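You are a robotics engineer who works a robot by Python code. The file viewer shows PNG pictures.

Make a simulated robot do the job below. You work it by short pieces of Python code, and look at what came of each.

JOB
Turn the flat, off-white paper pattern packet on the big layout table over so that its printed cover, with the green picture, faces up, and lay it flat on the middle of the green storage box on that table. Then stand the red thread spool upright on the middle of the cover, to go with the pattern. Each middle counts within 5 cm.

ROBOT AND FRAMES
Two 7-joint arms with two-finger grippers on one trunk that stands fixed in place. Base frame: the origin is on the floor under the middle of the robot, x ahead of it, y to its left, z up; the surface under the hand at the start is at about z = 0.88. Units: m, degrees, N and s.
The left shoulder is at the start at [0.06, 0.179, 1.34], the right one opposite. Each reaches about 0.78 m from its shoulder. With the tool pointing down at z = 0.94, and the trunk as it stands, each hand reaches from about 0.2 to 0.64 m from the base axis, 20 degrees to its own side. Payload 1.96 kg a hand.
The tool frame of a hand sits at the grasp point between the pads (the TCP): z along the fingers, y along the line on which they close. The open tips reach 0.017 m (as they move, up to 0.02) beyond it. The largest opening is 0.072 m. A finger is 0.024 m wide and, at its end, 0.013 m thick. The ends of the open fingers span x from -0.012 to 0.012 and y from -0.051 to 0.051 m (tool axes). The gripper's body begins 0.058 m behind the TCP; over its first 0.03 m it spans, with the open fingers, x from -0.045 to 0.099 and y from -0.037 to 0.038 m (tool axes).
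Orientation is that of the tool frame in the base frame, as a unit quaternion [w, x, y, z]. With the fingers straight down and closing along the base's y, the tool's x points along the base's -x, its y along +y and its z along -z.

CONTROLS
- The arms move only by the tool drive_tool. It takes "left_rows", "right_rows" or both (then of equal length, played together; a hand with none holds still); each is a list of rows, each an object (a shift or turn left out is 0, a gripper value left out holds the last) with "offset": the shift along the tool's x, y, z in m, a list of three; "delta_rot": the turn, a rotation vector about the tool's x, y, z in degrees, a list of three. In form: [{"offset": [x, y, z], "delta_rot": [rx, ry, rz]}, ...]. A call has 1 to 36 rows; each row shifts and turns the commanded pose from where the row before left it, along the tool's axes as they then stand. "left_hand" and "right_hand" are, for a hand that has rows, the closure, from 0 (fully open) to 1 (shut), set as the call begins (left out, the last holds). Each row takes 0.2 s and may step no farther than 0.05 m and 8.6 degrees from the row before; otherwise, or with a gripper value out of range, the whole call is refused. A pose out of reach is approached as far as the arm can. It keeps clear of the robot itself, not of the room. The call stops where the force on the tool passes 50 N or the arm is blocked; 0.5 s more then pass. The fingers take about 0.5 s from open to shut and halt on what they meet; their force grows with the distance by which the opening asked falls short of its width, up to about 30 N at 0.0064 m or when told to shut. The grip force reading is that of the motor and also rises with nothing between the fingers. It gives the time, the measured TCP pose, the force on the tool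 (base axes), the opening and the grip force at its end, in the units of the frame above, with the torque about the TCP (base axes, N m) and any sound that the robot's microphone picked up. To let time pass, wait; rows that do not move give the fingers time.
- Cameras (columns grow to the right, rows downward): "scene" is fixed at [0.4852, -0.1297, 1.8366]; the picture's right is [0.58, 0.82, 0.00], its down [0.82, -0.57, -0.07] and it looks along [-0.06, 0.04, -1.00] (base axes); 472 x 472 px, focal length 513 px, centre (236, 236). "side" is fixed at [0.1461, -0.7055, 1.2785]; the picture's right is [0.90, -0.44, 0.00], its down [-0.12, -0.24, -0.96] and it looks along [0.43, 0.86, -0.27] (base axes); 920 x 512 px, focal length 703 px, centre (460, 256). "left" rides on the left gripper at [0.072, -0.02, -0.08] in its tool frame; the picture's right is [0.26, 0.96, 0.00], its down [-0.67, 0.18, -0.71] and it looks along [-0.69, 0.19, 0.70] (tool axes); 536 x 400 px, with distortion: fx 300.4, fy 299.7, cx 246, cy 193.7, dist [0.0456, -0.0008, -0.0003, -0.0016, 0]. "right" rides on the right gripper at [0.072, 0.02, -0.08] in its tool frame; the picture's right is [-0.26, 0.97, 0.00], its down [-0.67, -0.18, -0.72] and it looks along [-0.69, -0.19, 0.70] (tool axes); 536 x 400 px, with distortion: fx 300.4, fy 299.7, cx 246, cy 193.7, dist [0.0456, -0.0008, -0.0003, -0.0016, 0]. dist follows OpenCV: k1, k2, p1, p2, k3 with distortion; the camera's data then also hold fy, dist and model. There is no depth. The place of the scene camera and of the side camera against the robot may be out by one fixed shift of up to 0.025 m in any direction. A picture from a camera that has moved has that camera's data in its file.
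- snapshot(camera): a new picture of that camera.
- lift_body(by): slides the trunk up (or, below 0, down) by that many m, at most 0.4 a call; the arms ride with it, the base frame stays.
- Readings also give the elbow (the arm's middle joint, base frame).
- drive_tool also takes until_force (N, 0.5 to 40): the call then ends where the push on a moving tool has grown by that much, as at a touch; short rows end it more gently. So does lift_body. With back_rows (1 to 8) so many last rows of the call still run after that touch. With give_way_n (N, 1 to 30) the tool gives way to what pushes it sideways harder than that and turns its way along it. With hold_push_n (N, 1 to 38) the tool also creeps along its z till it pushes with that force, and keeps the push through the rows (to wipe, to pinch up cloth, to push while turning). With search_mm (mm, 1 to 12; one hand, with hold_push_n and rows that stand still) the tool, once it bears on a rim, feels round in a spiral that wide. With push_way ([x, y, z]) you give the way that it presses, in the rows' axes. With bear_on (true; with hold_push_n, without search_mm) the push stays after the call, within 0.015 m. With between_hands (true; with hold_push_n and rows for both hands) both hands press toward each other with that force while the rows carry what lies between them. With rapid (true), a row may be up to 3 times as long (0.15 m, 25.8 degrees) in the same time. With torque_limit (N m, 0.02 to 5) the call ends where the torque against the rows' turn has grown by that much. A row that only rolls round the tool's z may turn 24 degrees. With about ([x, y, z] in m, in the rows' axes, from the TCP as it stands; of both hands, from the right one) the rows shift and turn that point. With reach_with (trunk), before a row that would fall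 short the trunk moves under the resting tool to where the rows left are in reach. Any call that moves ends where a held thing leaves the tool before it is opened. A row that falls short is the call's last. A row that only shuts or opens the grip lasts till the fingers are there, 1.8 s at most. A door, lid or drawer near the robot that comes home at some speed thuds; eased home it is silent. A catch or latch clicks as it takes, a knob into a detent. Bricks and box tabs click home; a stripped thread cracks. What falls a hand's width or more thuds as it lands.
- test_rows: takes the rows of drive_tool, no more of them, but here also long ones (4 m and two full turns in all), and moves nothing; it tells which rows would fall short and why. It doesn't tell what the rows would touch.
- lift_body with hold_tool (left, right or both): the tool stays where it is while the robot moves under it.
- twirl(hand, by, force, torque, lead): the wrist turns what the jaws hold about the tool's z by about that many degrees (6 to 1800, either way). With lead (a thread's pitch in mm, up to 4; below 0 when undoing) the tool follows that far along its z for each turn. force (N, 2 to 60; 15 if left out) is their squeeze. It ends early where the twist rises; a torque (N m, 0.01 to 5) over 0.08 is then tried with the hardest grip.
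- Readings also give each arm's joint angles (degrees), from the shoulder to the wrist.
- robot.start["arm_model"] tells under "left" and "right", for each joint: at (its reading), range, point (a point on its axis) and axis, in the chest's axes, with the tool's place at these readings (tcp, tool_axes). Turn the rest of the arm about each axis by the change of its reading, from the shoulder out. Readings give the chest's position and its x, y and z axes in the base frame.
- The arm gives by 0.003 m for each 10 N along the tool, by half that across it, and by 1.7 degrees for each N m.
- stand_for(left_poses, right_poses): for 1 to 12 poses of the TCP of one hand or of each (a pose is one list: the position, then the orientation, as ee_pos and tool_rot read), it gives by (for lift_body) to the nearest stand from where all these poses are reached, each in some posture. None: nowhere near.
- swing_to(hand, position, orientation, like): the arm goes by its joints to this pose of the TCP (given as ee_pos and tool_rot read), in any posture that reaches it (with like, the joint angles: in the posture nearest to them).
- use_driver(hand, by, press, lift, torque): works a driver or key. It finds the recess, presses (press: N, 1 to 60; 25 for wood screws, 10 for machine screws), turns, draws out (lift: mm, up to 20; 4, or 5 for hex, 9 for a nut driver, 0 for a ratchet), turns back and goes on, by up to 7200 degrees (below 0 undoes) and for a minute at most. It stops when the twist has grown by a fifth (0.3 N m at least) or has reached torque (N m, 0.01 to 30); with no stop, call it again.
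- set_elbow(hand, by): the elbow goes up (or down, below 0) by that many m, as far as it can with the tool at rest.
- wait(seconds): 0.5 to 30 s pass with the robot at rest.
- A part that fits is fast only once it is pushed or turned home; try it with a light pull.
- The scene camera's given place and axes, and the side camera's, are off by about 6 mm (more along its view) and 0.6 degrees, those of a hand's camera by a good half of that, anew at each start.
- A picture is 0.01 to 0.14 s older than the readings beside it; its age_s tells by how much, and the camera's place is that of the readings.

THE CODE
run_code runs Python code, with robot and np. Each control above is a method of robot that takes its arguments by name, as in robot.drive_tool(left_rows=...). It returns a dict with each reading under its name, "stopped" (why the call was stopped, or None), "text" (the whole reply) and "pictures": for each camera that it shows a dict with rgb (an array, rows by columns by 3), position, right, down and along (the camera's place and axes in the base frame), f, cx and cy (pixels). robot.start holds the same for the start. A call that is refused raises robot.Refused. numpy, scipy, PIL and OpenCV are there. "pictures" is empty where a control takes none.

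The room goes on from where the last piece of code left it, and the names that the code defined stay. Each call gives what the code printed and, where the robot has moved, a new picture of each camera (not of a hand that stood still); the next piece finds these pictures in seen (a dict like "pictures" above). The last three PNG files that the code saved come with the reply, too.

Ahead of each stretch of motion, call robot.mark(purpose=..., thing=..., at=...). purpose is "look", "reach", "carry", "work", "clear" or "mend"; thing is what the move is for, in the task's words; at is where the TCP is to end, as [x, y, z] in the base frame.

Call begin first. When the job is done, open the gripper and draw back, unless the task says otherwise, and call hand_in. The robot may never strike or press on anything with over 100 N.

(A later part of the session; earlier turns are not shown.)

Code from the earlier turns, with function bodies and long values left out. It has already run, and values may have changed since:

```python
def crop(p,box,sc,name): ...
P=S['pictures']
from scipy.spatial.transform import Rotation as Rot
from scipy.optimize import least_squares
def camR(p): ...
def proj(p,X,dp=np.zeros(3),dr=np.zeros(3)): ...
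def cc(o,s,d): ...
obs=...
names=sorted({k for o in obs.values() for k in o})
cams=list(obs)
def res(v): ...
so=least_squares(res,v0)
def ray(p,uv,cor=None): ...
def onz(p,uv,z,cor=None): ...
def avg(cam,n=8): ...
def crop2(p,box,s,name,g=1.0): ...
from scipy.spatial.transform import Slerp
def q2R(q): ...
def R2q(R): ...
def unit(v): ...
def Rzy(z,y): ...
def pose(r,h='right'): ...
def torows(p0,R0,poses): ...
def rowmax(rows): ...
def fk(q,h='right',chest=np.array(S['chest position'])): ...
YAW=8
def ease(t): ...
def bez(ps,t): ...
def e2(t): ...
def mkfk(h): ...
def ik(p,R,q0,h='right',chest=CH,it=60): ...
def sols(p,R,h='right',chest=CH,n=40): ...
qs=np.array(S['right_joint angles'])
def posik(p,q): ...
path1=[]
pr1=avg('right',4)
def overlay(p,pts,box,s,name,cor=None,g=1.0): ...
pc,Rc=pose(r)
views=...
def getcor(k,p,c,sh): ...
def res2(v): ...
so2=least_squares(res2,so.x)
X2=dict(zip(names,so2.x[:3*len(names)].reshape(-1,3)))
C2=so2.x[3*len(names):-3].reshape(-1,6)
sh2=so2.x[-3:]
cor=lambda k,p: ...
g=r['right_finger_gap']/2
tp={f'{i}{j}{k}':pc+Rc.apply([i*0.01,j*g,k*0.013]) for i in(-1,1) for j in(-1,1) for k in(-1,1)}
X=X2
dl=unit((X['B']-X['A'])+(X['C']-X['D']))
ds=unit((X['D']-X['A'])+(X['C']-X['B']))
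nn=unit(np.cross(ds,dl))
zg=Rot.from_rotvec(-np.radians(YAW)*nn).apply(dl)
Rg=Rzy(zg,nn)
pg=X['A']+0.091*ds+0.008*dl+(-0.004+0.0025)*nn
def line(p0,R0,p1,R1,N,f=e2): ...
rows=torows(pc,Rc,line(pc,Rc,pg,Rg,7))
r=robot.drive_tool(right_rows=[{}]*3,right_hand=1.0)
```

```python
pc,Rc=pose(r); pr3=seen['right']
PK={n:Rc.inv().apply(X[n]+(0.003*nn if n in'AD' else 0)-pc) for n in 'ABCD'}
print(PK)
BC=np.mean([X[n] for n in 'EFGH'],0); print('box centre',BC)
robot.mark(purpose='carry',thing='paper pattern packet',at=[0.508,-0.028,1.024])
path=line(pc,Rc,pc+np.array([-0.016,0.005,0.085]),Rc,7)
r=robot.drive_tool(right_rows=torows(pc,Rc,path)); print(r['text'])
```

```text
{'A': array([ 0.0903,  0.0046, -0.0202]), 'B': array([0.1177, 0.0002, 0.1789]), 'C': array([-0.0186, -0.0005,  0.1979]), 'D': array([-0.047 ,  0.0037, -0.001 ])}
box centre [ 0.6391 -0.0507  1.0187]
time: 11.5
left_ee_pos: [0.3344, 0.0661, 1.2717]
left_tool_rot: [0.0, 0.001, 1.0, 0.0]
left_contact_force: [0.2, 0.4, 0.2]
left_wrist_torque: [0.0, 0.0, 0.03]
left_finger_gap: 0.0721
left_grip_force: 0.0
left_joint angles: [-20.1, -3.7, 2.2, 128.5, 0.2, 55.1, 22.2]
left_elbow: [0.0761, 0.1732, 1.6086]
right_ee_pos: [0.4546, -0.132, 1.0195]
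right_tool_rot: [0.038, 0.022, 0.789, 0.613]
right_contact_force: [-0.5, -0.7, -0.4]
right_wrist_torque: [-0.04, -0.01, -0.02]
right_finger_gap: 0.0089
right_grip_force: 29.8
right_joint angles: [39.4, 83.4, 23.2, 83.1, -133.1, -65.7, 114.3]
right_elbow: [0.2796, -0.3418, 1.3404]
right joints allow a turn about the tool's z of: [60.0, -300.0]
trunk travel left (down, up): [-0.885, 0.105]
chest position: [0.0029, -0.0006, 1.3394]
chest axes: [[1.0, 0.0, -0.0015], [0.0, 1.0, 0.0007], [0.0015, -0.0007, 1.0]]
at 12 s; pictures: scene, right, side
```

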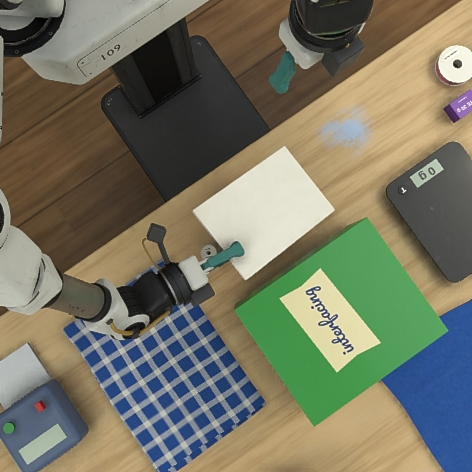

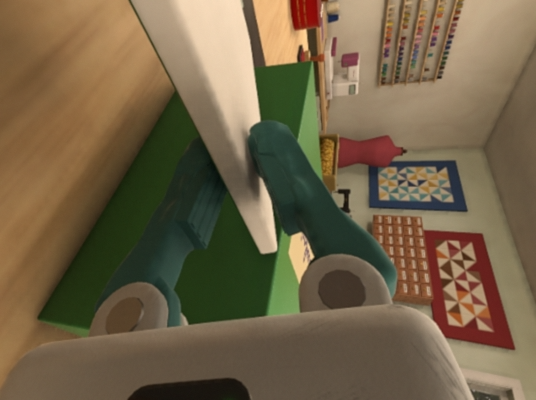

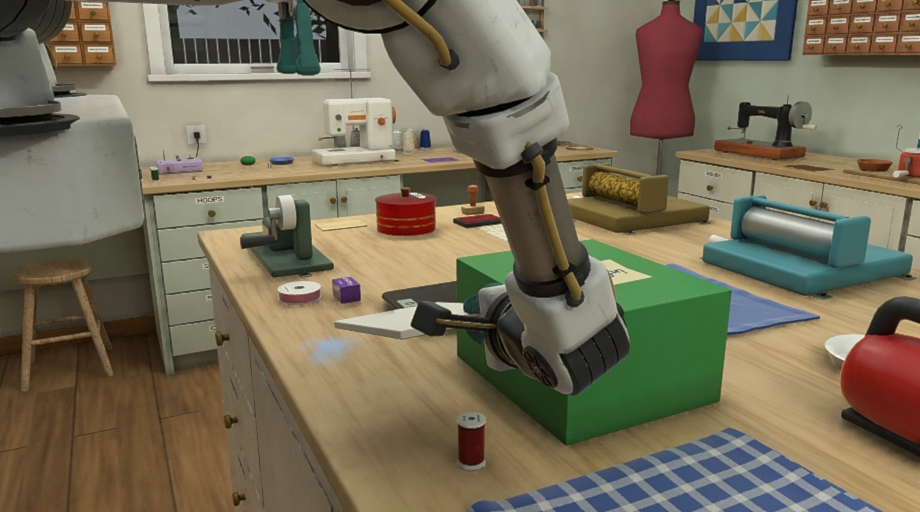

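```python
pc,Rc=pose(r); pr4=seen['right']
def Rypr(yaw,pitch,roll):
    y,p=np.radians([yaw,pitch]); z=np.array([np.cos(y)*np.cos(p),np.sin(y)*np.cos(p),-np.sin(p)])
    return Rzy(z,np.array([0,0,1.]))*Rot.from_euler('z',roll,degrees=True)
def ypr(R):
    z=R.apply([0,0,1]); y=np.degrees(np.arctan2(z[1],z[0])); p=-np.degrees(np.arcsin(z[2]))
    return y,p,(Rypr(y,p,0).inv()*R).as_rotvec(degrees=True)[2]
y0,pi0,ro0=ypr(Rc); print(y0,pi0,ro0)
pkpts=np.array([PK[a]+(PK[b]-PK[a])*t+[0,dy,0] for a,b in('AB','BC','CD','DA') for t in np.linspace(0,1,21) for dy in(0,-0.008)])
gr=np.array([[x,y,z] for x in(-0.045,0,0.045) for y in(-0.038,0.038) for z in(-0.058,-0.12,-0.22)]+[[x,y,z] for x in(0.07,0.1) for y in(0,0.04) for z in(-0.07,-0.105)])
def dbox(Pw,lo,hi): return np.linalg.norm(np.maximum(0,np.maximum(np.array(lo)-Pw,Pw-np.array(hi))),axis=1).min()
OB={'box':([0.529,-0.181,0.88],[0.749,0.08,1.019]),'spool':([0.411,-0.179,0.88],[0.442,-0.148,0.93]),'table':([0.3,-1,0],[2,1,0.885]),'left':([0.23,0.01,1.25],[0.38,0.12,1.5])}
ppl=np.array([0.500,-0.029,1.047])
def sm(t,a,b): return ease(np.clip((t-a)/(b-a),0,1))
def flip(t):
    p=bez([pc,pc+[-0.03,0.005,0.12],[0.39,-0.09,1.19],ppl+[-0.02,0,0.06],ppl],t)
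    return p,Rypr(y0+(8-y0)*sm(t,0.15,1),pi0+(0-pi0)*sm(t,0,0.7),ro0+(-180-ro0)*(0.5*np.clip(t/0.9,0,1)+0.5*sm(t,0,0.9)))
def resample(fn,N,f=lambda t:0.7*t+0.3*ease(t),w=300):
    ts=np.linspace(0,1,301); ps=[fn(t) for t in ts]
    d=np.array([0]+[np.hypot(w*np.linalg.norm(b[0]-a[0]),np.degrees((a[1].inv()*b[1]).magnitude())) for a,b in zip(ps,ps[1:])]).cumsum()
    return [fn(np.interp(f(i/N)*d[-1],d,ts)) for i in range(1,N+1)]
path=resample(flip,33); q=np.array(r['right_joint angles'])
for p,R in path:
    q,e=ik(p,R,q); W=p+R.apply(np.vstack([pkpts,gr]))
    print(p.round(3),np.round(ypr(R)),q.round(0),round(e,1),{k:round(float(dbox(W,*v)),3) for k,v in OB.items()})
rows=torows(pc,Rc,path); print(rowmax(rows)); print(robot.test_rows(right_rows=rows)['text'])
print({n:path[-1][0]+path[-1][1].apply(PK[n]) for n in PK})
```

```text
84.85557448374765 14.225476777210671 -1.950051303427591
[ 0.451 -0.131  1.032] [85. 14. -5.] [  40.   81.   24.   85. -133.  -65.  112.] 0.0 {'box': 0.033, 'spool': 0.078, 'table': 0.086, 'left': 0.25}
[ 0.448 -0.13   1.044] [85. 14. -8.] [  42.   79.   25.   89. -134.  -65.  109.] 0.0 {'box': 0.039, 'spool': 0.087, 'table': 0.092, 'left': 0.244}
[ 0.445 -0.129  1.056] [ 85.  14. -12.] [  43.   77.   26.   91. -134.  -64.  105.] 0.0 {'box': 0.044, 'spool': 0.096, 'table': 0.097, 'left': 0.238}
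[ 0.441 -0.127  1.068] [ 85.  13. -17.] [  44.   75.   27.   94. -134.  -63.  101.] 0.0 {'box': 0.05, 'spool': 0.104, 'table': 0.101, 'left': 0.223}
[ 0.438 -0.125  1.078] [ 85.  13. -22.] [  46.   74.   29.   96. -135.  -63.   96.] 0.0 {'box': 0.055, 'spool': 0.111, 'table': 0.104, 'left': 0.208}
[ 0.436 -0.123  1.088] [ 85.  12. -27.] [  47.   73.   30.   98. -135.  -62.   91.] 0.0 {'box': 0.062, 'spool': 0.118, 'table': 0.106, 'left': 0.194}
[ 0.433 -0.121  1.097] [ 84.  11. -33.] [  49.   72.   32.  100. -135.  -61.   86.] 0.0 {'box': 0.07, 'spool': 0.124, 'table': 0.108, 'left': 0.18}
[ 0.431 -0.118  1.106] [ 83.  11. -39.] [  51.   72.   34.  103. -135.  -59.   79.] 0.0 {'box': 0.078, 'spool': 0.128, 'table': 0.108, 'left': 0.168}
[ 0.429 -0.115  1.113] [ 81.  10. -46.] [  54.   72.   36.  105. -135.  -57.   72.] 0.0 {'box': 0.085, 'spool': 0.127, 'table': 0.109, 'left': 0.157}
[ 0.428 -0.111  1.119] [ 79.   9. -53.] [  57.   72.   39.  108. -134.  -55.   65.] 0.0 {'box': 0.087, 'spool': 0.125, 'table': 0.109, 'left': 0.147}
[ 0.427 -0.108  1.125] [ 77.   8. -60.] [  59.   73.   41.  110. -134.  -52.   57.] 0.0 {'box': 0.084, 'spool': 0.123, 'table': 0.11, 'left': 0.139}
[ 0.427 -0.104  1.129] [ 74.   7. -67.] [  62.   74.   43.  113. -133.  -48.   49.] 0.0 {'box': 0.075, 'spool': 0.122, 'table': 0.111, 'left': 0.132}
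[ 0.427 -0.1    1.132] [ 71.   6. -74.] [  66.   77.   46.  115. -132.  -44.   40.] 0.0 {'box': 0.061, 'spool': 0.12, 'table': 0.113, 'left': 0.127}
[ 0.427 -0.096  1.135] [ 68.   5. -81.] [  69.   79.   48.  118. -131.  -40.   31.] 0.0 {'box': 0.044, 'spool': 0.117, 'table': 0.116, 'left': 0.122}
[ 0.428 -0.092  1.136] [ 65.   5. -88.] [  72.   83.   50.  120. -130.  -35.   22.] 0.0 {'box': 0.024, 'spool': 0.114, 'table': 0.12, 'left': 0.118}
[ 0.43  -0.088  1.137] [ 61.   4. -94.] [  76.   88.   52.  122. -130.  -30.   12.] 0.0 {'box': 0.002, 'spool': 0.113, 'table': 0.123, 'left': 0.115}
[ 0.431 -0.084  1.137] [  58.    3. -101.] [  79.   94.   54.  124. -130.  -24.    2.] 0.0 {'box': 0.0, 'spool': 0.112, 'table': 0.127, 'left': 0.112}
[ 0.434 -0.08   1.137] [  54.    2. -108.] [  83.  101.   55.  125. -130.  -18.   -8.] 0.0 {'box': 0.0, 'spool': 0.106, 'table': 0.132, 'left': 0.11}
[ 0.436 -0.076  1.135] [  50.    2. -115.] [  88.  108.   56.  126. -132.  -12.  -18.] 0.0 {'box': 0.004, 'spool': 0.102, 'table': 0.138, 'left': 0.109}
[ 0.439 -0.072  1.133] [  47.    1. -121.] [  92.  117.   56.  127. -136.   -6.  -27.] 0.0 {'box': 0.009, 'spool': 0.1, 'table': 0.143, 'left': 0.108}
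[ 0.442 -0.068  1.131] [  43.    1. -127.] [  97.  125.   54.  128. -141.   -1.  -35.] 0.0 {'box': 0.016, 'spool': 0.098, 'table': 0.143, 'left': 0.108}
[ 0.446 -0.064  1.127] [  39.    0. -134.] [ 103.  132.   51.  128. -147.    3.  -41.] 0.0 {'box': 0.022, 'spool': 0.098, 'table': 0.143, 'left': 0.11}
[ 0.45  -0.06   1.124] [  36.    0. -140.] [ 108.  138.   47.  128. -153.    6.  -47.] 0.0 {'box': 0.028, 'spool': 0.099, 'table': 0.144, 'left': 0.114}
[ 0.454 -0.056  1.119] [  32.    0. -145.] [ 115.  144.   42.  128. -160.    8.  -51.] 0.0 {'box': 0.033, 'spool': 0.1, 'table': 0.145, 'left': 0.113}
[ 0.458 -0.052  1.115] [  29.   -0. -151.] [ 123.  149.   35.  127. -164.   10.  -60.] 0.0 {'box': 0.038, 'spool': 0.101, 'table': 0.146, 'left': 0.109}
[ 0.463 -0.048  1.109] [  25.   -0. -156.] [ 129.  152.   30.  125. -164.   10.  -69.] 5.2 {'box': 0.043, 'spool': 0.102, 'table': 0.147, 'left': 0.108}
[ 0.467 -0.045  1.103] [  22.   -0. -162.] [ 129.  154.   30.  123. -164.    9.  -75.] 14.9 {'box': 0.047, 'spool': 0.104, 'table': 0.149, 'left': 0.11}
[ 0.472 -0.041  1.097] [  19.   -0. -166.] [ 129.  155.   30.  121. -164.    8.  -80.] 24.2 {'box': 0.05, 'spool': 0.104, 'table': 0.149, 'left': 0.115}
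[ 0.477 -0.038  1.09 ] [  16.   -0. -171.] [ 129.  155.   30.  119. -164.    6.  -85.] 33.8 {'box': 0.052, 'spool': 0.105, 'table': 0.15, 'left': 0.123}
[ 0.482 -0.035  1.082] [  14.   -0. -175.] [ 129.  155.   30.  118. -164.    5.  -89.] 43.3 {'box': 0.052, 'spool': 0.104, 'table': 0.149, 'left': 0.131}
[ 0.487 -0.033  1.074] [  11.    0. -179.] [ 129.  155.   30.  116. -164.    3.  -93.] 52.0 {'box': 0.05, 'spool': 0.102, 'table': 0.147, 'left': 0.14}
[ 0.494 -0.03   1.061] [   9.    0. -180.] [ 129.  155.   30.  114. -164.    1.  -94.] 61.5 {'box': 0.039, 'spool': 0.092, 'table': 0.136, 'left': 0.151}
[ 0.5   -0.029  1.047] [   8.    0. -180.] [ 129.  155.   29.  112. -164.   -1.  -94.] 66.8 {'box': 0.024, 'spool': 0.077, 'table': 0.122, 'left': 0.165}
(33, np.float64(0.015624510951241611), np.float64(7.537076828731686))
every row is in reach
{'A': array([ 0.4926, -0.1212,  1.0424]), 'B': array([ 0.6935, -0.1206,  1.0468]), 'C': array([0.6934, 0.0169, 1.0475]), 'D': array([0.4925, 0.0174, 1.0433])}
at 12 s; pictures: scene, side
```

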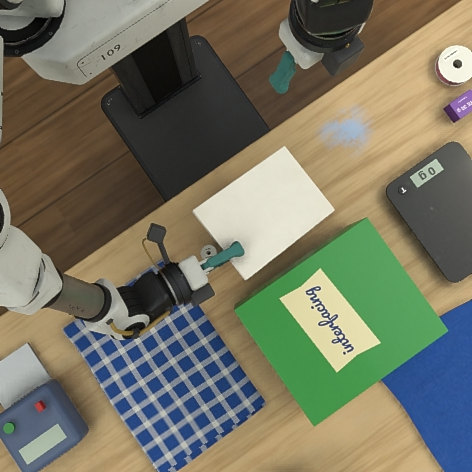

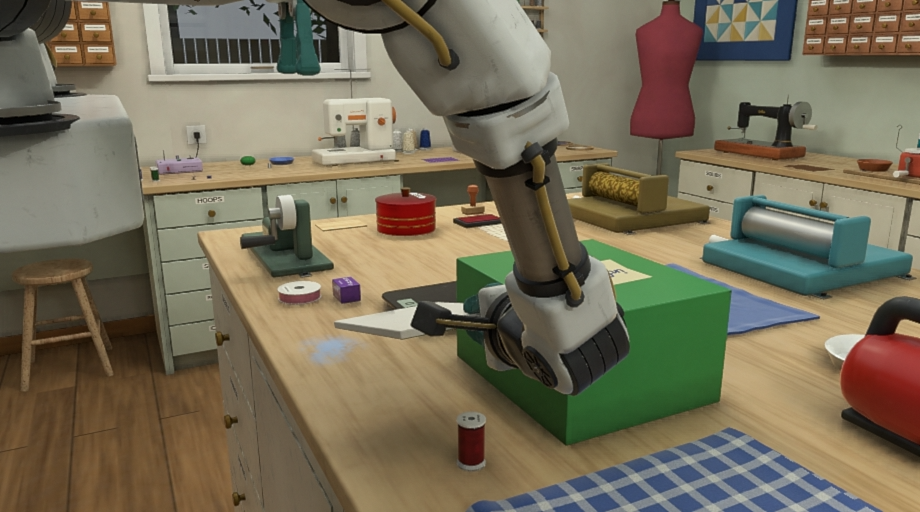

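```python
q=qs.copy()
for p,R in path1: q,e=ik(p,R,q)
print('min-norm',q.round(0),'real [38.7, 99.4, 17.5, 55.5, -137.2, -79.1, 118.0]')
def flip(t):
    p=bez([pc,pc+[-0.025,0.005,0.13],[0.41,-0.09,1.21],ppl+[-0.015,0,0.07],ppl],t)
    return p,Rypr(y0+(8-y0)*sm(t,0.22,1),pi0+(0-pi0)*sm(t,0,0.5),ro0+(-180-ro0)*(0.5*np.clip(t/0.88,0,1)+0.5*sm(t,0,0.88)))
path=resample(flip,34); q=np.array(r['right_joint angles']); q2=q.copy()
for i,(p,R) in enumerate(path):
    q,e=ik(p,R,q); W=p+R.apply(np.vstack([pkpts,gr]))
    for _ in range(8): q2[2]=23; q2,e2_=ik(p,R,q2)
    print(i,p.round(3),np.round(ypr(R)),q.round(0),q2.round(0),[round(float(dbox(W,*v)),3) for k,v in OB.items()])
rows=torows(pc,Rc,path); print(rowmax(rows)); tr=robot.test_rows(right_rows=rows); print({k:v for k,v in tr.items() if k!='pictures'})
```

```text
min-norm [  39.  101.   19.   53. -139.  -79.  120.] real [38.7, 99.4, 17.5, 55.5, -137.2, -79.1, 118.0]
0 [ 0.452 -0.131  1.033] [85. 14. -5.] [  40.   81.   24.   85. -133.  -65.  112.] [  39.   81.   23.   85. -132.  -66.  112.] [0.032, 0.078, 0.087, 0.249]
1 [ 0.45  -0.13   1.045] [85. 14. -8.] [  41.   79.   25.   88. -134.  -65.  109.] [  40.   78.   23.   88. -131.  -66.  108.] [0.037, 0.088, 0.094, 0.242]
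2 [ 0.447 -0.129  1.058] [ 85.  13. -12.] [  43.   77.   26.   91. -134.  -64.  106.] [  40.   76.   23.   91. -130.  -66.  104.] [0.042, 0.097, 0.101, 0.236]
3 [ 0.445 -0.128  1.07 ] [ 85.  13. -16.] [  44.   76.   28.   93. -134.  -64.  102.] [  40.   74.   23.   93. -129.  -67.   99.] [0.047, 0.106, 0.106, 0.221]
4 [ 0.442 -0.126  1.081] [ 85.  12. -21.] [  46.   74.   29.   95. -135.  -64.   97.] [  40.   72.   23.   95. -128.  -68.   94.] [0.053, 0.113, 0.111, 0.206]
5 [ 0.44  -0.124  1.092] [ 85.  11. -27.] [  47.   74.   31.   97. -135.  -64.   93.] [  40.   70.   23.   97. -127.  -68.   88.] [0.063, 0.12, 0.115, 0.191]
6 [ 0.439 -0.121  1.102] [ 85.  10. -32.] [  49.   73.   32.   98. -136.  -64.   87.] [  40.   69.   23.   98. -126.  -69.   82.] [0.075, 0.126, 0.119, 0.177]
7 [ 0.437 -0.119  1.111] [ 85.   8. -38.] [  50.   73.   34.   99. -136.  -63.   82.] [  40.   68.   23.   99. -125.  -70.   76.] [0.087, 0.132, 0.122, 0.163]
8 [ 0.436 -0.116  1.119] [ 85.   7. -45.] [  52.   73.   36.  101. -137.  -63.   76.] [  40.   67.   23.  101. -123.  -71.   69.] [0.098, 0.131, 0.124, 0.151]
9 [ 0.435 -0.113  1.126] [ 84.   6. -51.] [  54.   73.   38.  102. -137.  -62.   70.] [  40.   66.   23.  102. -121.  -72.   61.] [0.103, 0.13, 0.127, 0.14]
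10 [ 0.435 -0.109  1.133] [ 82.   5. -58.] [  56.   74.   40.  104. -137.  -60.   63.] [  40.   65.   23.  104. -119.  -72.   53.] [0.102, 0.129, 0.129, 0.13]
11 [ 0.435 -0.106  1.138] [ 80.   4. -65.] [  58.   75.   42.  106. -136.  -58.   56.] [  40.   64.   23.  106. -116.  -72.   44.] [0.094, 0.125, 0.132, 0.123]
12 [ 0.435 -0.102  1.142] [ 78.   3. -72.] [  61.   76.   44.  108. -136.  -55.   48.] [  40.   63.   23.  108. -112.  -72.   35.] [0.08, 0.122, 0.135, 0.117]
13 [ 0.436 -0.098  1.145] [ 75.   2. -79.] [  63.   78.   47.  110. -135.  -51.   40.] [  40.   63.   23.  110. -108.  -71.   26.] [0.062, 0.12, 0.138, 0.113]
14 [ 0.437 -0.094  1.148] [ 72.   1. -86.] [  66.   80.   49.  113. -135.  -47.   31.] [  40.   62.   23.  113. -104.  -71.   16.] [0.039, 0.119, 0.142, 0.11]
15 [ 0.439 -0.091  1.149] [ 69.   0. -93.] [  69.   83.   51.  115. -134.  -43.   22.] [  40.   62.   23.  115. -100.  -70.    6.] [0.018, 0.12, 0.145, 0.108]
16 [ 0.44  -0.087  1.15 ] [  66.    0. -100.] [  72.   87.   53.  117. -134.  -38.   13.] [ 39.  61.  23. 117. -95. -70.  -4.] [0.014, 0.116, 0.148, 0.106]
17 [ 0.442 -0.083  1.15 ] [  62.   -0. -106.] [  75.   91.   55.  119. -133.  -32.    4.] [ 38.  61.  23. 119. -89. -70. -15.] [0.018, 0.113, 0.152, 0.105]
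18 [ 0.444 -0.079  1.149] [  58.   -0. -113.] [  78.   96.   56.  121. -133.  -26.   -6.] [ 37.  61.  23. 121. -84. -70. -25.] [0.021, 0.111, 0.155, 0.104]
19 [ 0.447 -0.075  1.147] [  55.    0. -120.] [  82.  103.   58.  123. -134.  -19.  -15.] [ 36.  61.  23. 123. -78. -71. -35.] [0.025, 0.111, 0.155, 0.104]
20 [ 0.45  -0.071  1.145] [  51.   -0. -126.] [  86.  110.   59.  124. -136.  -12.  -25.] [ 35.  62.  23. 124. -72. -72. -46.] [0.03, 0.11, 0.155, 0.104]
21 [ 0.453 -0.067  1.142] [  47.   -0. -132.] [  90.  118.   58.  126. -140.   -6.  -33.] [ 33.  62.  23. 126. -65. -73. -55.] [0.035, 0.111, 0.156, 0.104]
22 [ 0.456 -0.063  1.138] [  43.    0. -138.] [  94.  126.   57.  126. -145.   -0.  -41.] [ 31.  63.  23. 126. -59. -76. -64.] [0.04, 0.111, 0.156, 0.106]
23 [ 0.459 -0.059  1.134] [  39.    0. -144.] [ 100.  134.   54.  127. -151.    4.  -47.] [ 28.  64.  23. 127. -53. -78. -73.] [0.045, 0.113, 0.158, 0.11]
24 [ 0.463 -0.055  1.129] [  35.   -0. -149.] [ 105.  140.   50.  127. -158.    8.  -52.] [ 25.  65.  23. 127. -47. -81. -81.] [0.05, 0.114, 0.159, 0.108]
25 [ 0.466 -0.052  1.124] [  31.    0. -155.] [ 112.  146.   45.  126. -164.   10.  -58.] [ 23.  67.  23. 126. -41. -84. -88.] [0.054, 0.115, 0.16, 0.104]
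26 [ 0.47  -0.048  1.118] [  28.    0. -160.] [ 123.  152.   35.  125. -164.   12.  -70.] [ 20.  68.  23. 125. -35. -86. -94.] [0.058, 0.116, 0.161, 0.104]
27 [ 0.474 -0.045  1.111] [  24.    0. -165.] [ 129.  155.   31.  124. -164.   11.  -78.] [  17.   70.   23.  124.  -30.  -89. -100.] [0.061, 0.116, 0.161, 0.106]
28 [ 0.478 -0.041  1.104] [  21.    0. -170.] [ 129.  155.   30.  122. -164.    9.  -83.] [  14.   72.   23.  122.  -25.  -91. -104.] [0.063, 0.116, 0.161, 0.111]
29 [ 0.482 -0.038  1.096] [  18.   -0. -174.] [ 129.  155.   30.  120. -164.    8.  -87.] [  11.   73.   23.  120.  -20.  -93. -109.] [0.063, 0.115, 0.16, 0.12]
30 [ 0.486 -0.035  1.087] [  15.    0. -178.] [ 129.  155.   30.  119. -164.    6.  -91.] [   8.   75.   23.  117.  -15.  -95. -112.] [0.061, 0.113, 0.158, 0.128]
31 [ 0.491 -0.032  1.076] [  12.    0. -180.] [ 129.  155.   30.  117. -164.    4.  -94.] [   6.   78.   23.  114.  -11.  -96. -114.] [0.053, 0.106, 0.151, 0.138]
32 [ 0.496 -0.03   1.062] [   9.    0. -180.] [ 129.  155.   30.  114. -164.    1.  -94.] [   4.   81.   23.  110.   -8.  -97. -114.] [0.039, 0.092, 0.137, 0.151]
33 [ 0.5   -0.029  1.047] [   8.    0. -180.] [ 129.  155.   29.  112. -164.   -1.  -94.] [   3.   84.   23.  106.   -7.  -96. -114.] [0.024, 0.077, 0.122, 0.165]
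(34, np.float64(0.015760054571423678), np.float64(7.602775118627862))
{'stopped': None, 'text': 'every row is in reach', 'every row is in reach': ''}
at 12 s; pictures: scene, side
```

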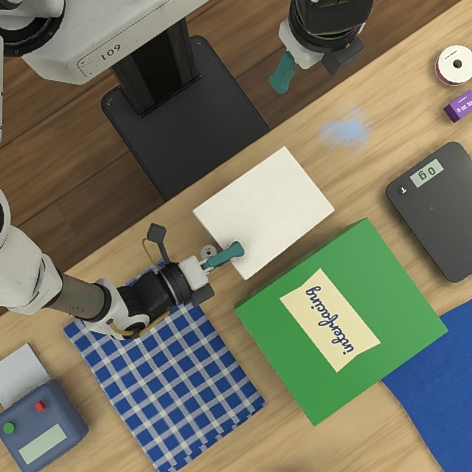

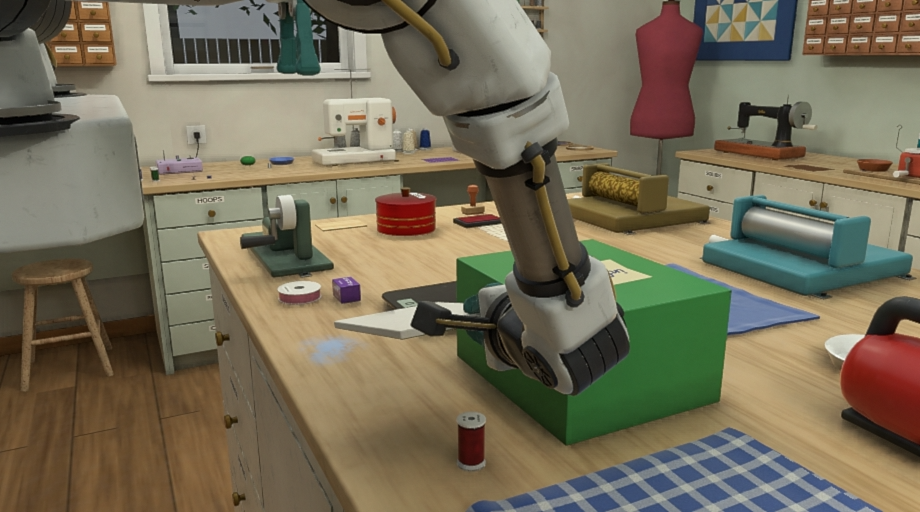

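```python
def mk(ya,yb,ra,rb,mid,h1=0.14,h2=0.08,pm=0):
    def flip(t):
        p=bez([pc,pc+[-0.02,0.005,h1],mid,ppl+[-0.01,0,h2],ppl],t)
        u=np.clip((t-ra)/(rb-ra),0,1)
        return p,Rypr(y0+(8-y0)*sm(t,ya,yb),pi0+(0-pi0)*sm(t,0,0.45)+pm*np.sin(np.pi*t)**2,ro0+(-180-ro0)*(0.4*u+0.6*ease(u)))
    return flip
VAR=[(0.05,0.6,0.15,0.92,[0.47,-0.09,1.25],0.15,0.12,0),(0.05,0.8,0.05,0.9,[0.47,-0.09,1.25],0.15,0.1,0),(0.05,0.8,0.05,0.9,[0.47,-0.07,1.19],0.13,0.08,-10),(0.35,1,0,0.8,[0.38,-0.09,1.22],0.14,0.07,0),(0.1,0.9,0.03,0.9,[0.46,-0.05,1.19],0.13,0.08,-10),(0.05,0.7,0.1,0.92,[0.49,-0.04,1.2],0.13,0.1,-8)]
for v in VAR:
    path=resample(mk(*v),35); q=np.array(r['right_joint angles']); cl=[];qq=[]
    for p,R in path:
        q,e=ik(p,R,q); W=p+R.apply(np.vstack([pkpts,gr])); cl.append([dbox(W,*o) for o in OB.values()]); qq.append(q)
    print(v,'\n  ',np.array(cl)[1:-2].min(0).round(3),qq[17].round(0),q.round(0),round(e,1),rowmax(torows(pc,Rc,path)))
```

```text
(0.05, 0.6, 0.15, 0.92, [0.47, -0.09, 1.25], 0.15, 0.12, 0) 
   [0.038 0.101 0.116 0.062] [ 56.  81.  51. 138. -35. -73. -45.] [  10.   87.   29.  106.  -14.  -95. -121.] 0.0 (35, np.float64(0.018665633528135852), np.float64(8.180727715424178))
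(0.05, 0.8, 0.05, 0.9, [0.47, -0.09, 1.25], 0.15, 0.1, 0) 
   [0.036 0.098 0.113 0.077] [ 79.  96.  58. 132. -67. -27. -49.] [  29.  101.   42.  106.  -34.  -86. -140.] 0.0 (35, np.float64(0.017411373667012234), np.float64(7.662364560408164))
(0.05, 0.8, 0.05, 0.9, [0.47, -0.07, 1.19], 0.13, 0.08, -10) 
   [0.035 0.095 0.112 0.1  ] [  84.  115.   54.  122. -103.  -26.  -29.] [  64.  137.   55.  106.  -62.  -56. -168.] 0.0 (35, np.float64(0.01653719123782286), np.float64(7.688464533032181))
(0.35, 1, 0, 0.8, [0.38, -0.09, 1.22], 0.14, 0.07, 0) 
   [0.032 0.09  0.097 0.083] [  67.   83.   52.  111. -145.  -48.   13.] [ 129.  155.   29.  112. -164.   -1.  -94.] 66.8 (35, np.float64(0.01584278224138197), np.float64(7.88997671390024))
(0.1, 0.9, 0.03, 0.9, [0.46, -0.05, 1.19], 0.13, 0.08, -10) 
   [0.035 0.093 0.106 0.1  ] [  78.  107.   55.  118. -119.  -30.  -10.] [ 129.  155.   29.  112. -164.   -1.  -94.] 66.8 (35, np.float64(0.016531689076209635), np.float64(7.654877813168013))
(0.05, 0.7, 0.1, 0.92, [0.49, -0.04, 1.2], 0.13, 0.1, -8) 
   [0.037 0.099 0.116 0.085] [ 75. 111.  53. 126. -69. -42. -52.] [  41.  113.   49.  106.  -45.  -78. -151.] 0.0 (35, np.float64(0.017509685296232244), np.float64(7.869561138760072))
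at 12 s; pictures: none, as the robot has not moved
```

```python
path=resample(mk(*VAR[0]),35); rows=torows(pc,Rc,path)
tt=robot.test_rows(right_rows=rows)['text']; print(tt)
if 'every row' in tt:
    r=robot.drive_tool(right_rows=rows); print(r['text'])
```

```text
every row is in reach
time: 19.4
left_ee_pos: [0.3345, 0.0668, 1.2721]
left_tool_rot: [0.0, 0.001, 1.0, 0.0]
left_contact_force: [-0.7, -0.4, 0.3]
left_wrist_torque: [0.01, -0.02, 0.02]
left_finger_gap: 0.0721
left_grip_force: 0.0
left_joint angles: [-20.1, -3.5, 2.2, 128.7, 0.1, 54.7, 22.2]
left_elbow: [0.0798, 0.1702, 1.6124]
right_ee_pos: [0.4988, -0.029, 1.047]
right_tool_rot: [-0.533, 0.534, -0.463, 0.465]
right_contact_force: [0.1, 0.6, -1.6]
right_wrist_torque: [0.03, 0.07, -0.02]
right_finger_gap: 0.0089
right_grip_force: 30.2
right_joint angles: [10.6, 88.1, 29.1, 106.4, -15.4, -95.5, -121.9]
right_elbow: [0.3334, -0.2095, 1.3198]
right joints allow a turn about the tool's z of: [230.0, -80.0]
trunk travel left (down, up): [-0.885, 0.105]
chest position: [0.0025, 0.0007, 1.341]
chest axes: [[1.0, 0.0, -0.0016], [0.0, 1.0, 0.0], [0.0016, 0.0, 1.0]]
at 19 s; pictures: scene, right, side
```

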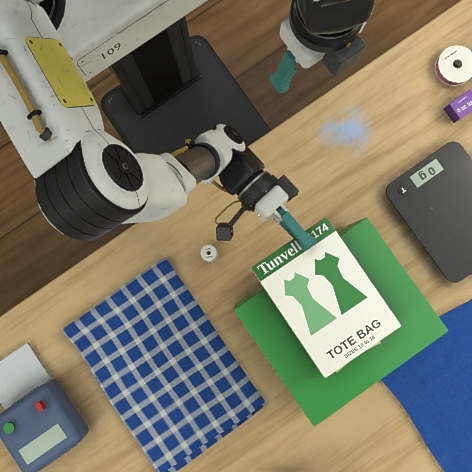

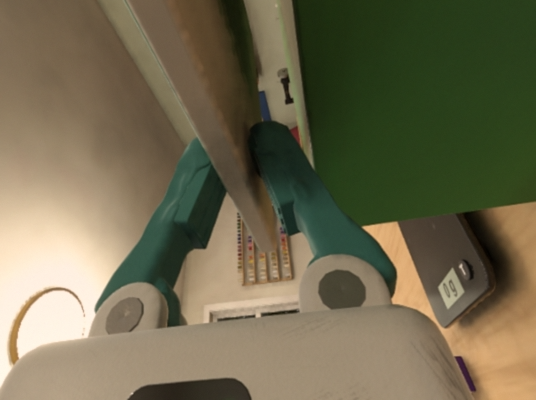

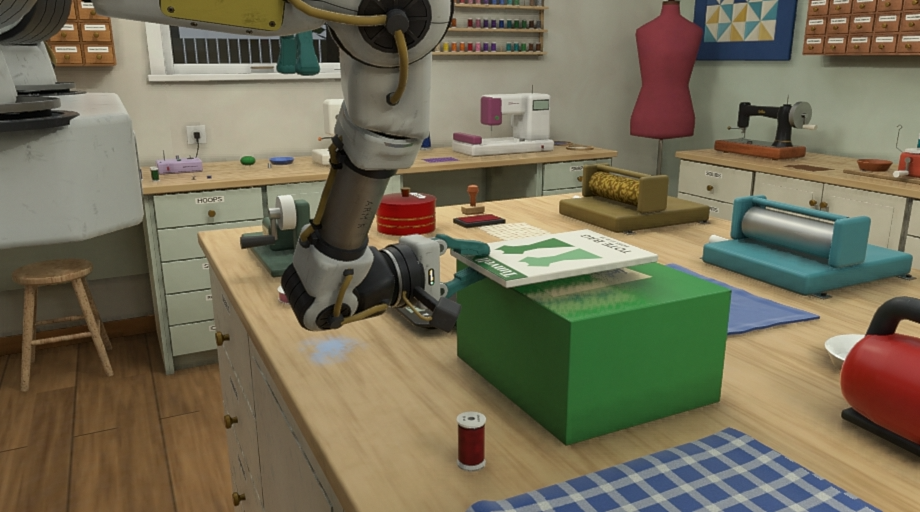

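```python
pc,Rc=pose(r); sc2=seen['scene']; sd2=seen['side']; pr5=seen['right']
top={n:pc+Rc.apply(PK[n]-[0,0.008,0]) for n in PK}; print(top)
overlay(sd2,top,(430,215,680,315),5,'a.png',cor('side',sd2))
overlay(sc2,{**top,'tip':pc+Rc.apply([0,-0.01,0.02]),'E':X['E'],'F':X['F']},(225,195,425,395),5,'b.png',cor('scene',sc2))
overlay(pr5,{'F':X['F'],'G':X['G'],'m':X['E']*0.5+X['F']*0.5,'m2':X['E']*0.65+X['F']*0.35,'tip':pc+Rc.apply([0.005,0.01,0.02])},(100,0,400,260),4,'c.png',cor('right',pr5),g=0.6)
```

```text
{'A': array([ 0.4913, -0.1212,  1.0507]), 'B': array([ 0.6923, -0.1207,  1.0553]), 'C': array([0.6922, 0.0169, 1.0556]), 'D': array([0.4913, 0.0175, 1.0512])}
at 19 s; pictures: a.png, b.png, c.png
```

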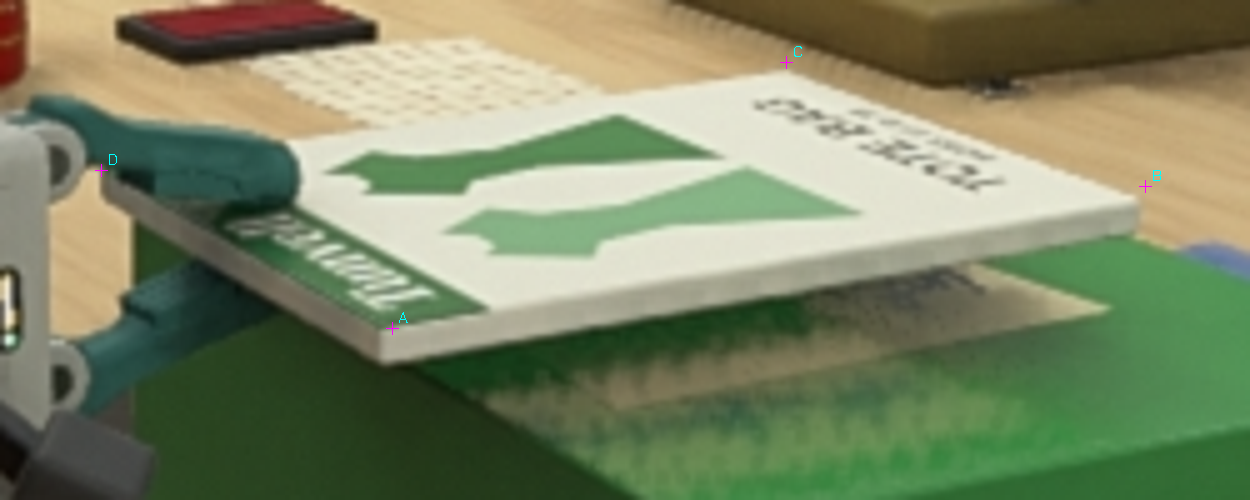

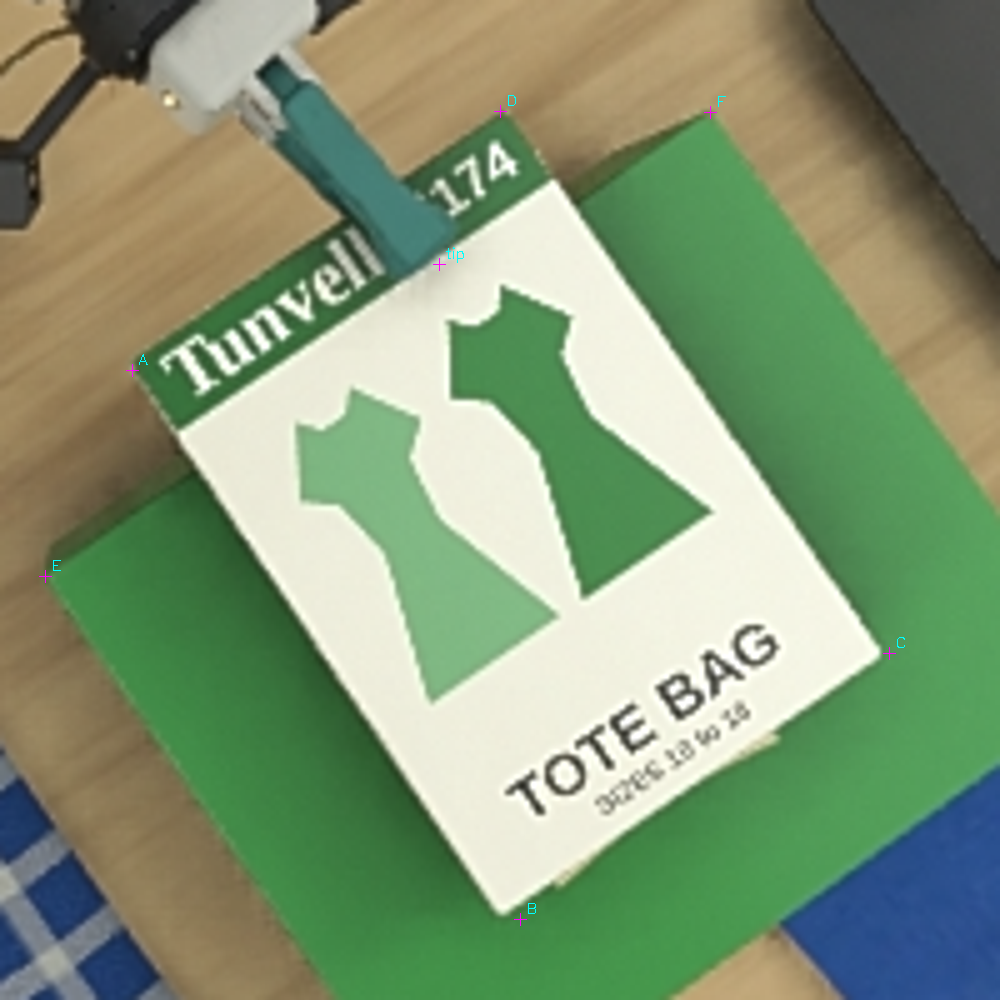

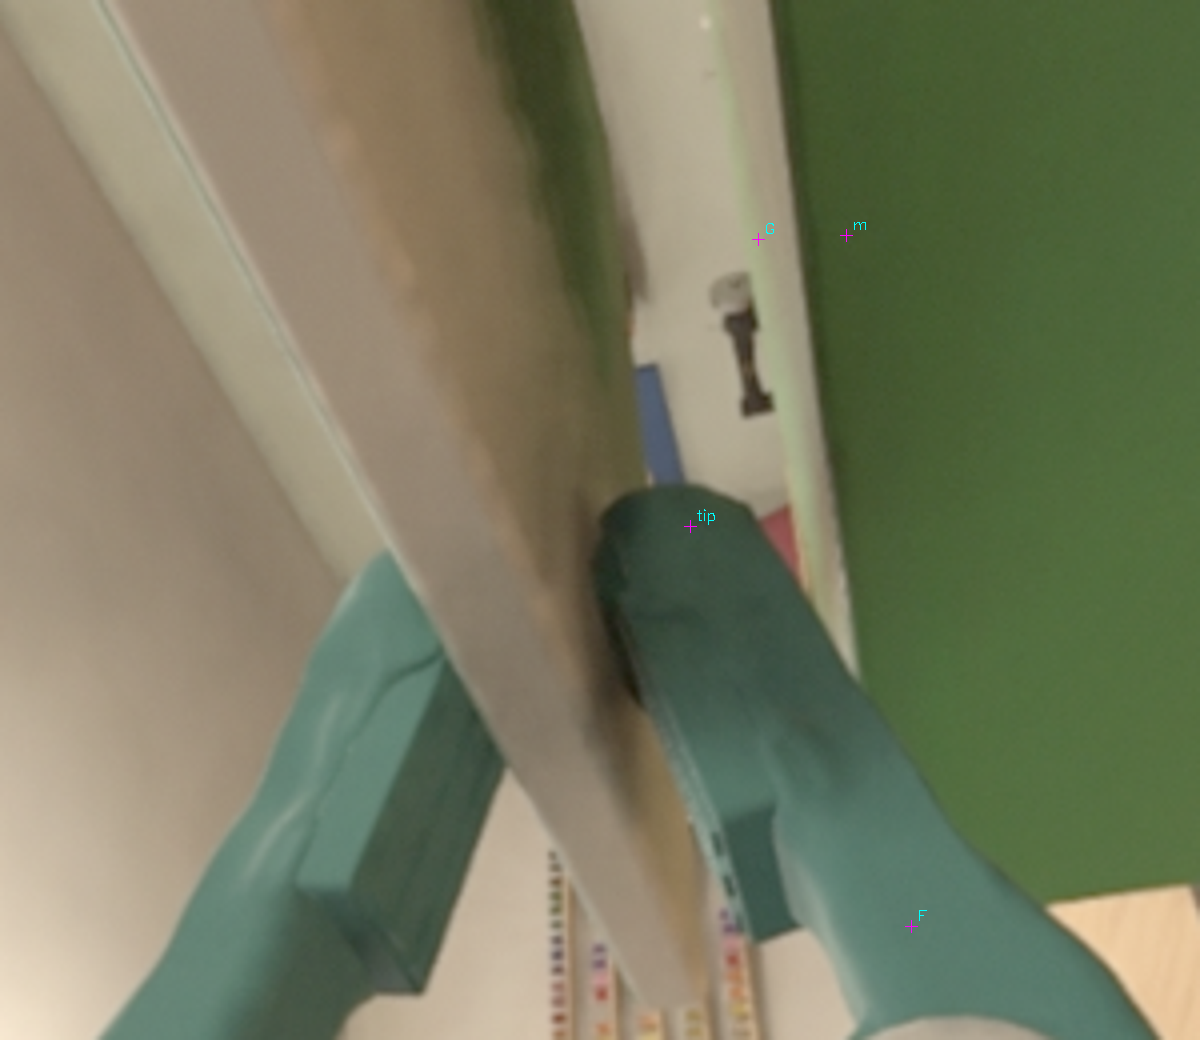

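```python
def tri(obsl):
    A=np.zeros((3,3)); b=np.zeros(3)
    for k,p,uv in obsl:
        o,d=ray(p,uv,cor(k,p)); M=np.eye(3)-np.outer(d,d); A+=M; b+=M@o
    return np.linalg.solve(A,b)
o1=cc((430,215),5,dict(A=(384,331),B=(1138,198),C=(783,69),D=(103,168)))
o2=cc((225,195),5,dict(A=(134,364),B=(503,917),C=(883,654),D=(507,114)))
T={n:tri([('side',sd2,o1[n]),('scene',sc2,o2[n])]) for n in 'ABCD'}; print(T)
print('tip',tri([('side',sd2,(430+298/5,215+175/5)),('scene',sc2,(225+412/5,195+272/5))]))
```

```text
{'A': array([ 0.49  , -0.1197,  1.0499]), 'B': array([ 0.6884, -0.1239,  1.0539]), 'C': array([0.691 , 0.0157, 1.0542]), 'D': array([0.4928, 0.0189, 1.0512])}
tip [ 0.5159 -0.035   1.0596]
at 19 s; pictures: none, as the robot has not moved
```

```python
pt=np.array([0.505,-0.028,1.0225]); Rt=Rypr(8.8,1.2,-180)
r=robot.drive_tool(right_rows=torows(pc,Rc,line(pc,Rc,pt,Rt,7,lambda t:1-(1-t)**1.4)),until_force=3); print(r['text'])
```

```text
time: 21.6
left_ee_pos: [0.3346, 0.0669, 1.2721]
left_tool_rot: [0.0, 0.001, 1.0, 0.0]
left_contact_force: [0.3, -0.8, 1.2]
left_wrist_torque: [-0.01, -0.03, 0.0]
left_finger_gap: 0.0721
left_grip_force: 0.0
left_joint angles: [-20.1, -3.4, 2.2, 128.7, 0.1, 54.7, 22.2]
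left_elbow: [0.0798, 0.1702, 1.6124]
right_ee_pos: [0.5056, -0.0292, 1.0245]
right_tool_rot: [-0.533, 0.539, -0.463, 0.46]
right_contact_force: [0.9, 0.0, -0.2]
right_wrist_torque: [0.0, -0.07, 0.03]
right_finger_gap: 0.0089
right_grip_force: 29.8
right_joint angles: [9.2, 91.4, 27.7, 101.2, -16.1, -93.3, -120.1]
right_elbow: [0.3254, -0.2046, 1.3016]
right joints allow a turn about the tool's z of: [210.0, -80.0]
trunk travel left (down, up): [-0.887, 0.103]
chest position: [0.0025, 0.0007, 1.341]
chest axes: [[1.0, 0.0, -0.0016], [0.0, 1.0, 0.0], [0.0016, 0.0, 1.0]]
stopped in row 7 (right hand): the force on the tool changed by as much as was asked; the commanded pose now lies on the row's line, as far along as the tool got
at 22 s; pictures: scene, right, side
```

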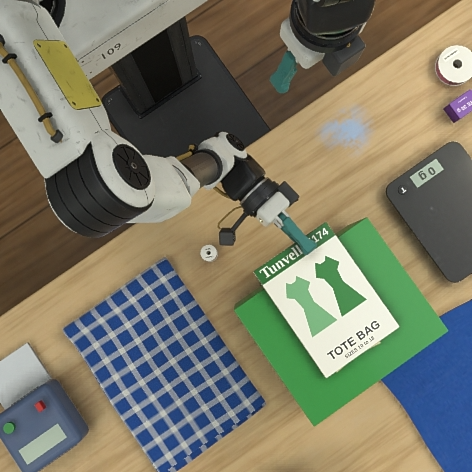

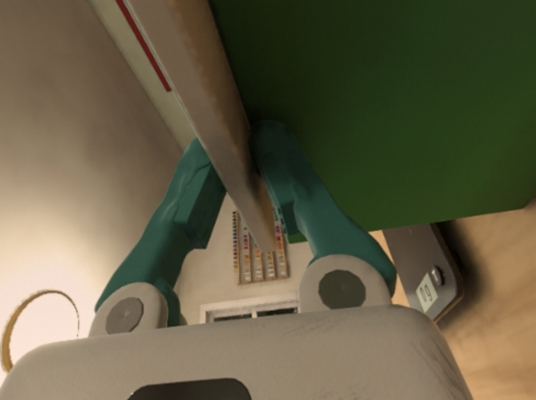

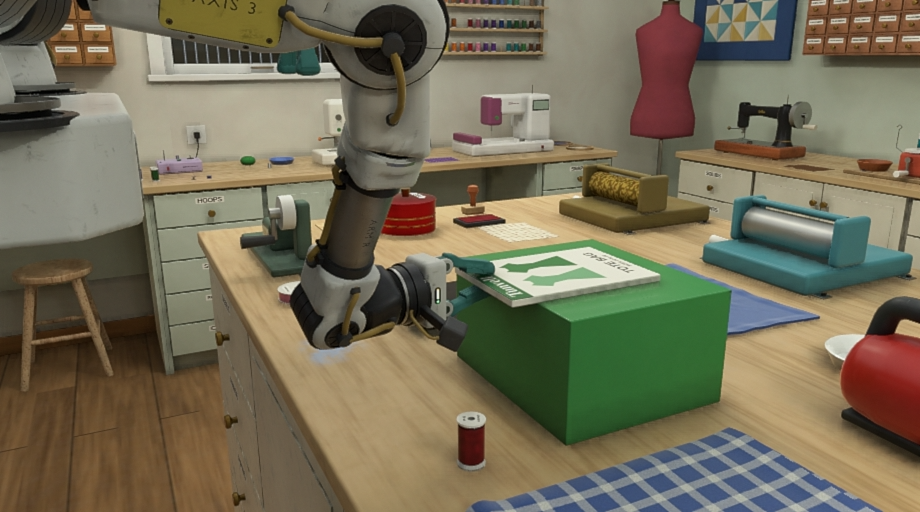

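```python
pc,Rc=pose(r)
p1=np.array([0.472,-0.051,1.0243]); R1=Rypr(0,1.2,-180)
robot.mark(purpose='clear',thing='paper pattern packet',at=[float(a) for a in p1])
r=robot.drive_tool(right_rows=[{}]*3+torows(pc,Rc,line(pc,Rc,p1,R1,5)),right_hand=0.62); print(r['text'])
```

```text
time: 24.2
left_ee_pos: [0.3345, 0.0668, 1.2722]
left_tool_rot: [0.0, 0.001, 1.0, 0.0]
left_contact_force: [0.7, -0.5, 1.0]
left_wrist_torque: [0.0, 0.01, -0.02]
left_finger_gap: 0.0721
left_grip_force: 0.0
left_joint angles: [-20.1, -3.4, 2.2, 128.6, 0.1, 54.7, 22.2]
left_elbow: [0.0798, 0.1702, 1.6124]
right_ee_pos: [0.471, -0.0513, 1.0242]
right_tool_rot: [-0.492, 0.509, -0.508, 0.491]
right_contact_force: [-0.7, -0.6, -0.6]
right_wrist_torque: [0.03, 0.0, 0.01]
right_finger_gap: 0.0277
right_grip_force: 0.1
right_joint angles: [11.1, 93.1, 29.2, 107.3, -10.6, -102.7, -122.4]
right_elbow: [0.3264, -0.2163, 1.2979]
right joints allow a turn about the tool's z of: [210.0, -80.0]
trunk travel left (down, up): [-0.887, 0.103]
chest position: [0.0023, 0.0006, 1.341]
chest axes: [[1.0, 0.0, -0.0015], [0.0, 1.0, 0.0001], [0.0015, -0.0001, 1.0]]
at 24 s; pictures: scene, right, side
```

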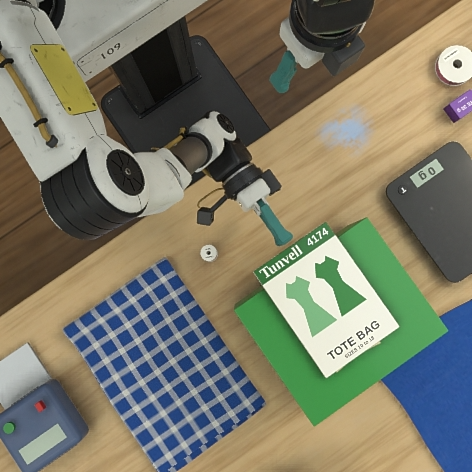

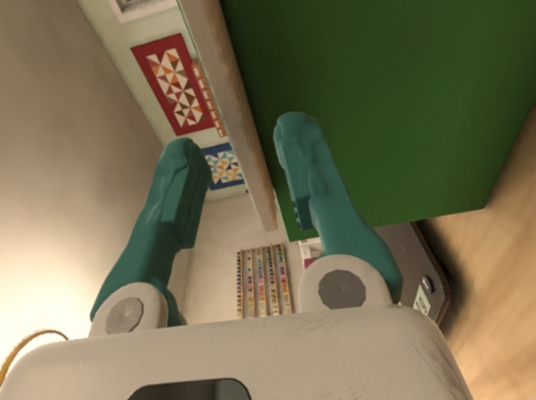

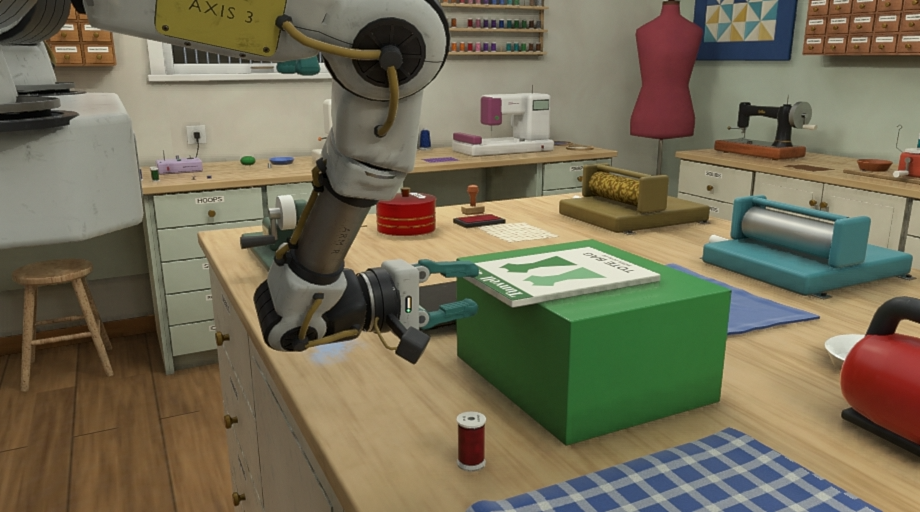

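```python
pc,Rc=pose(r)
p1=np.array([0.5085,-0.051,1.0241])
robot.mark(purpose='work',thing='paper pattern packet',at=[float(a) for a in p1])
r=robot.drive_tool(right_rows=[{}]*3+torows(pc,Rc,line(pc,Rc,p1,Rc,8)),right_hand=1.0,until_force=5); print(r['text'])
```

```text
time: 27.3
left_ee_pos: [0.3345, 0.0667, 1.2721]
left_tool_rot: [0.0, 0.001, 1.0, 0.0]
left_contact_force: [-0.7, -0.1, 0.8]
left_wrist_torque: [-0.02, -0.02, 0.03]
left_finger_gap: 0.0721
left_grip_force: 0.1
left_joint angles: [-20.1, -3.3, 2.2, 128.7, 0.1, 54.5, 22.2]
left_elbow: [0.0735, 0.1717, 1.6114]
right_ee_pos: [0.5113, -0.0495, 1.0277]
right_tool_rot: [-0.492, 0.509, -0.508, 0.491]
right_contact_force: [0.1, 0.0, -0.5]
right_wrist_torque: [-0.01, 0.01, 0.02]
right_finger_gap: 0.0002
right_grip_force: 28.2
right_joint angles: [11.4, 92.5, 30.7, 101.3, -10.2, -95.8, -122.6]
right_elbow: [0.3259, -0.2169, 1.3022]
right joints allow a turn about the tool's z of: [180.0, -80.0]
trunk travel left (down, up): [-0.887, 0.103]
chest position: [0.0023, 0.0007, 1.3417]
chest axes: [[1.0, 0.0, -0.0015], [0.0, 1.0, 0.0001], [0.0015, -0.0001, 1.0]]
at 27 s; pictures: scene, right, side
```

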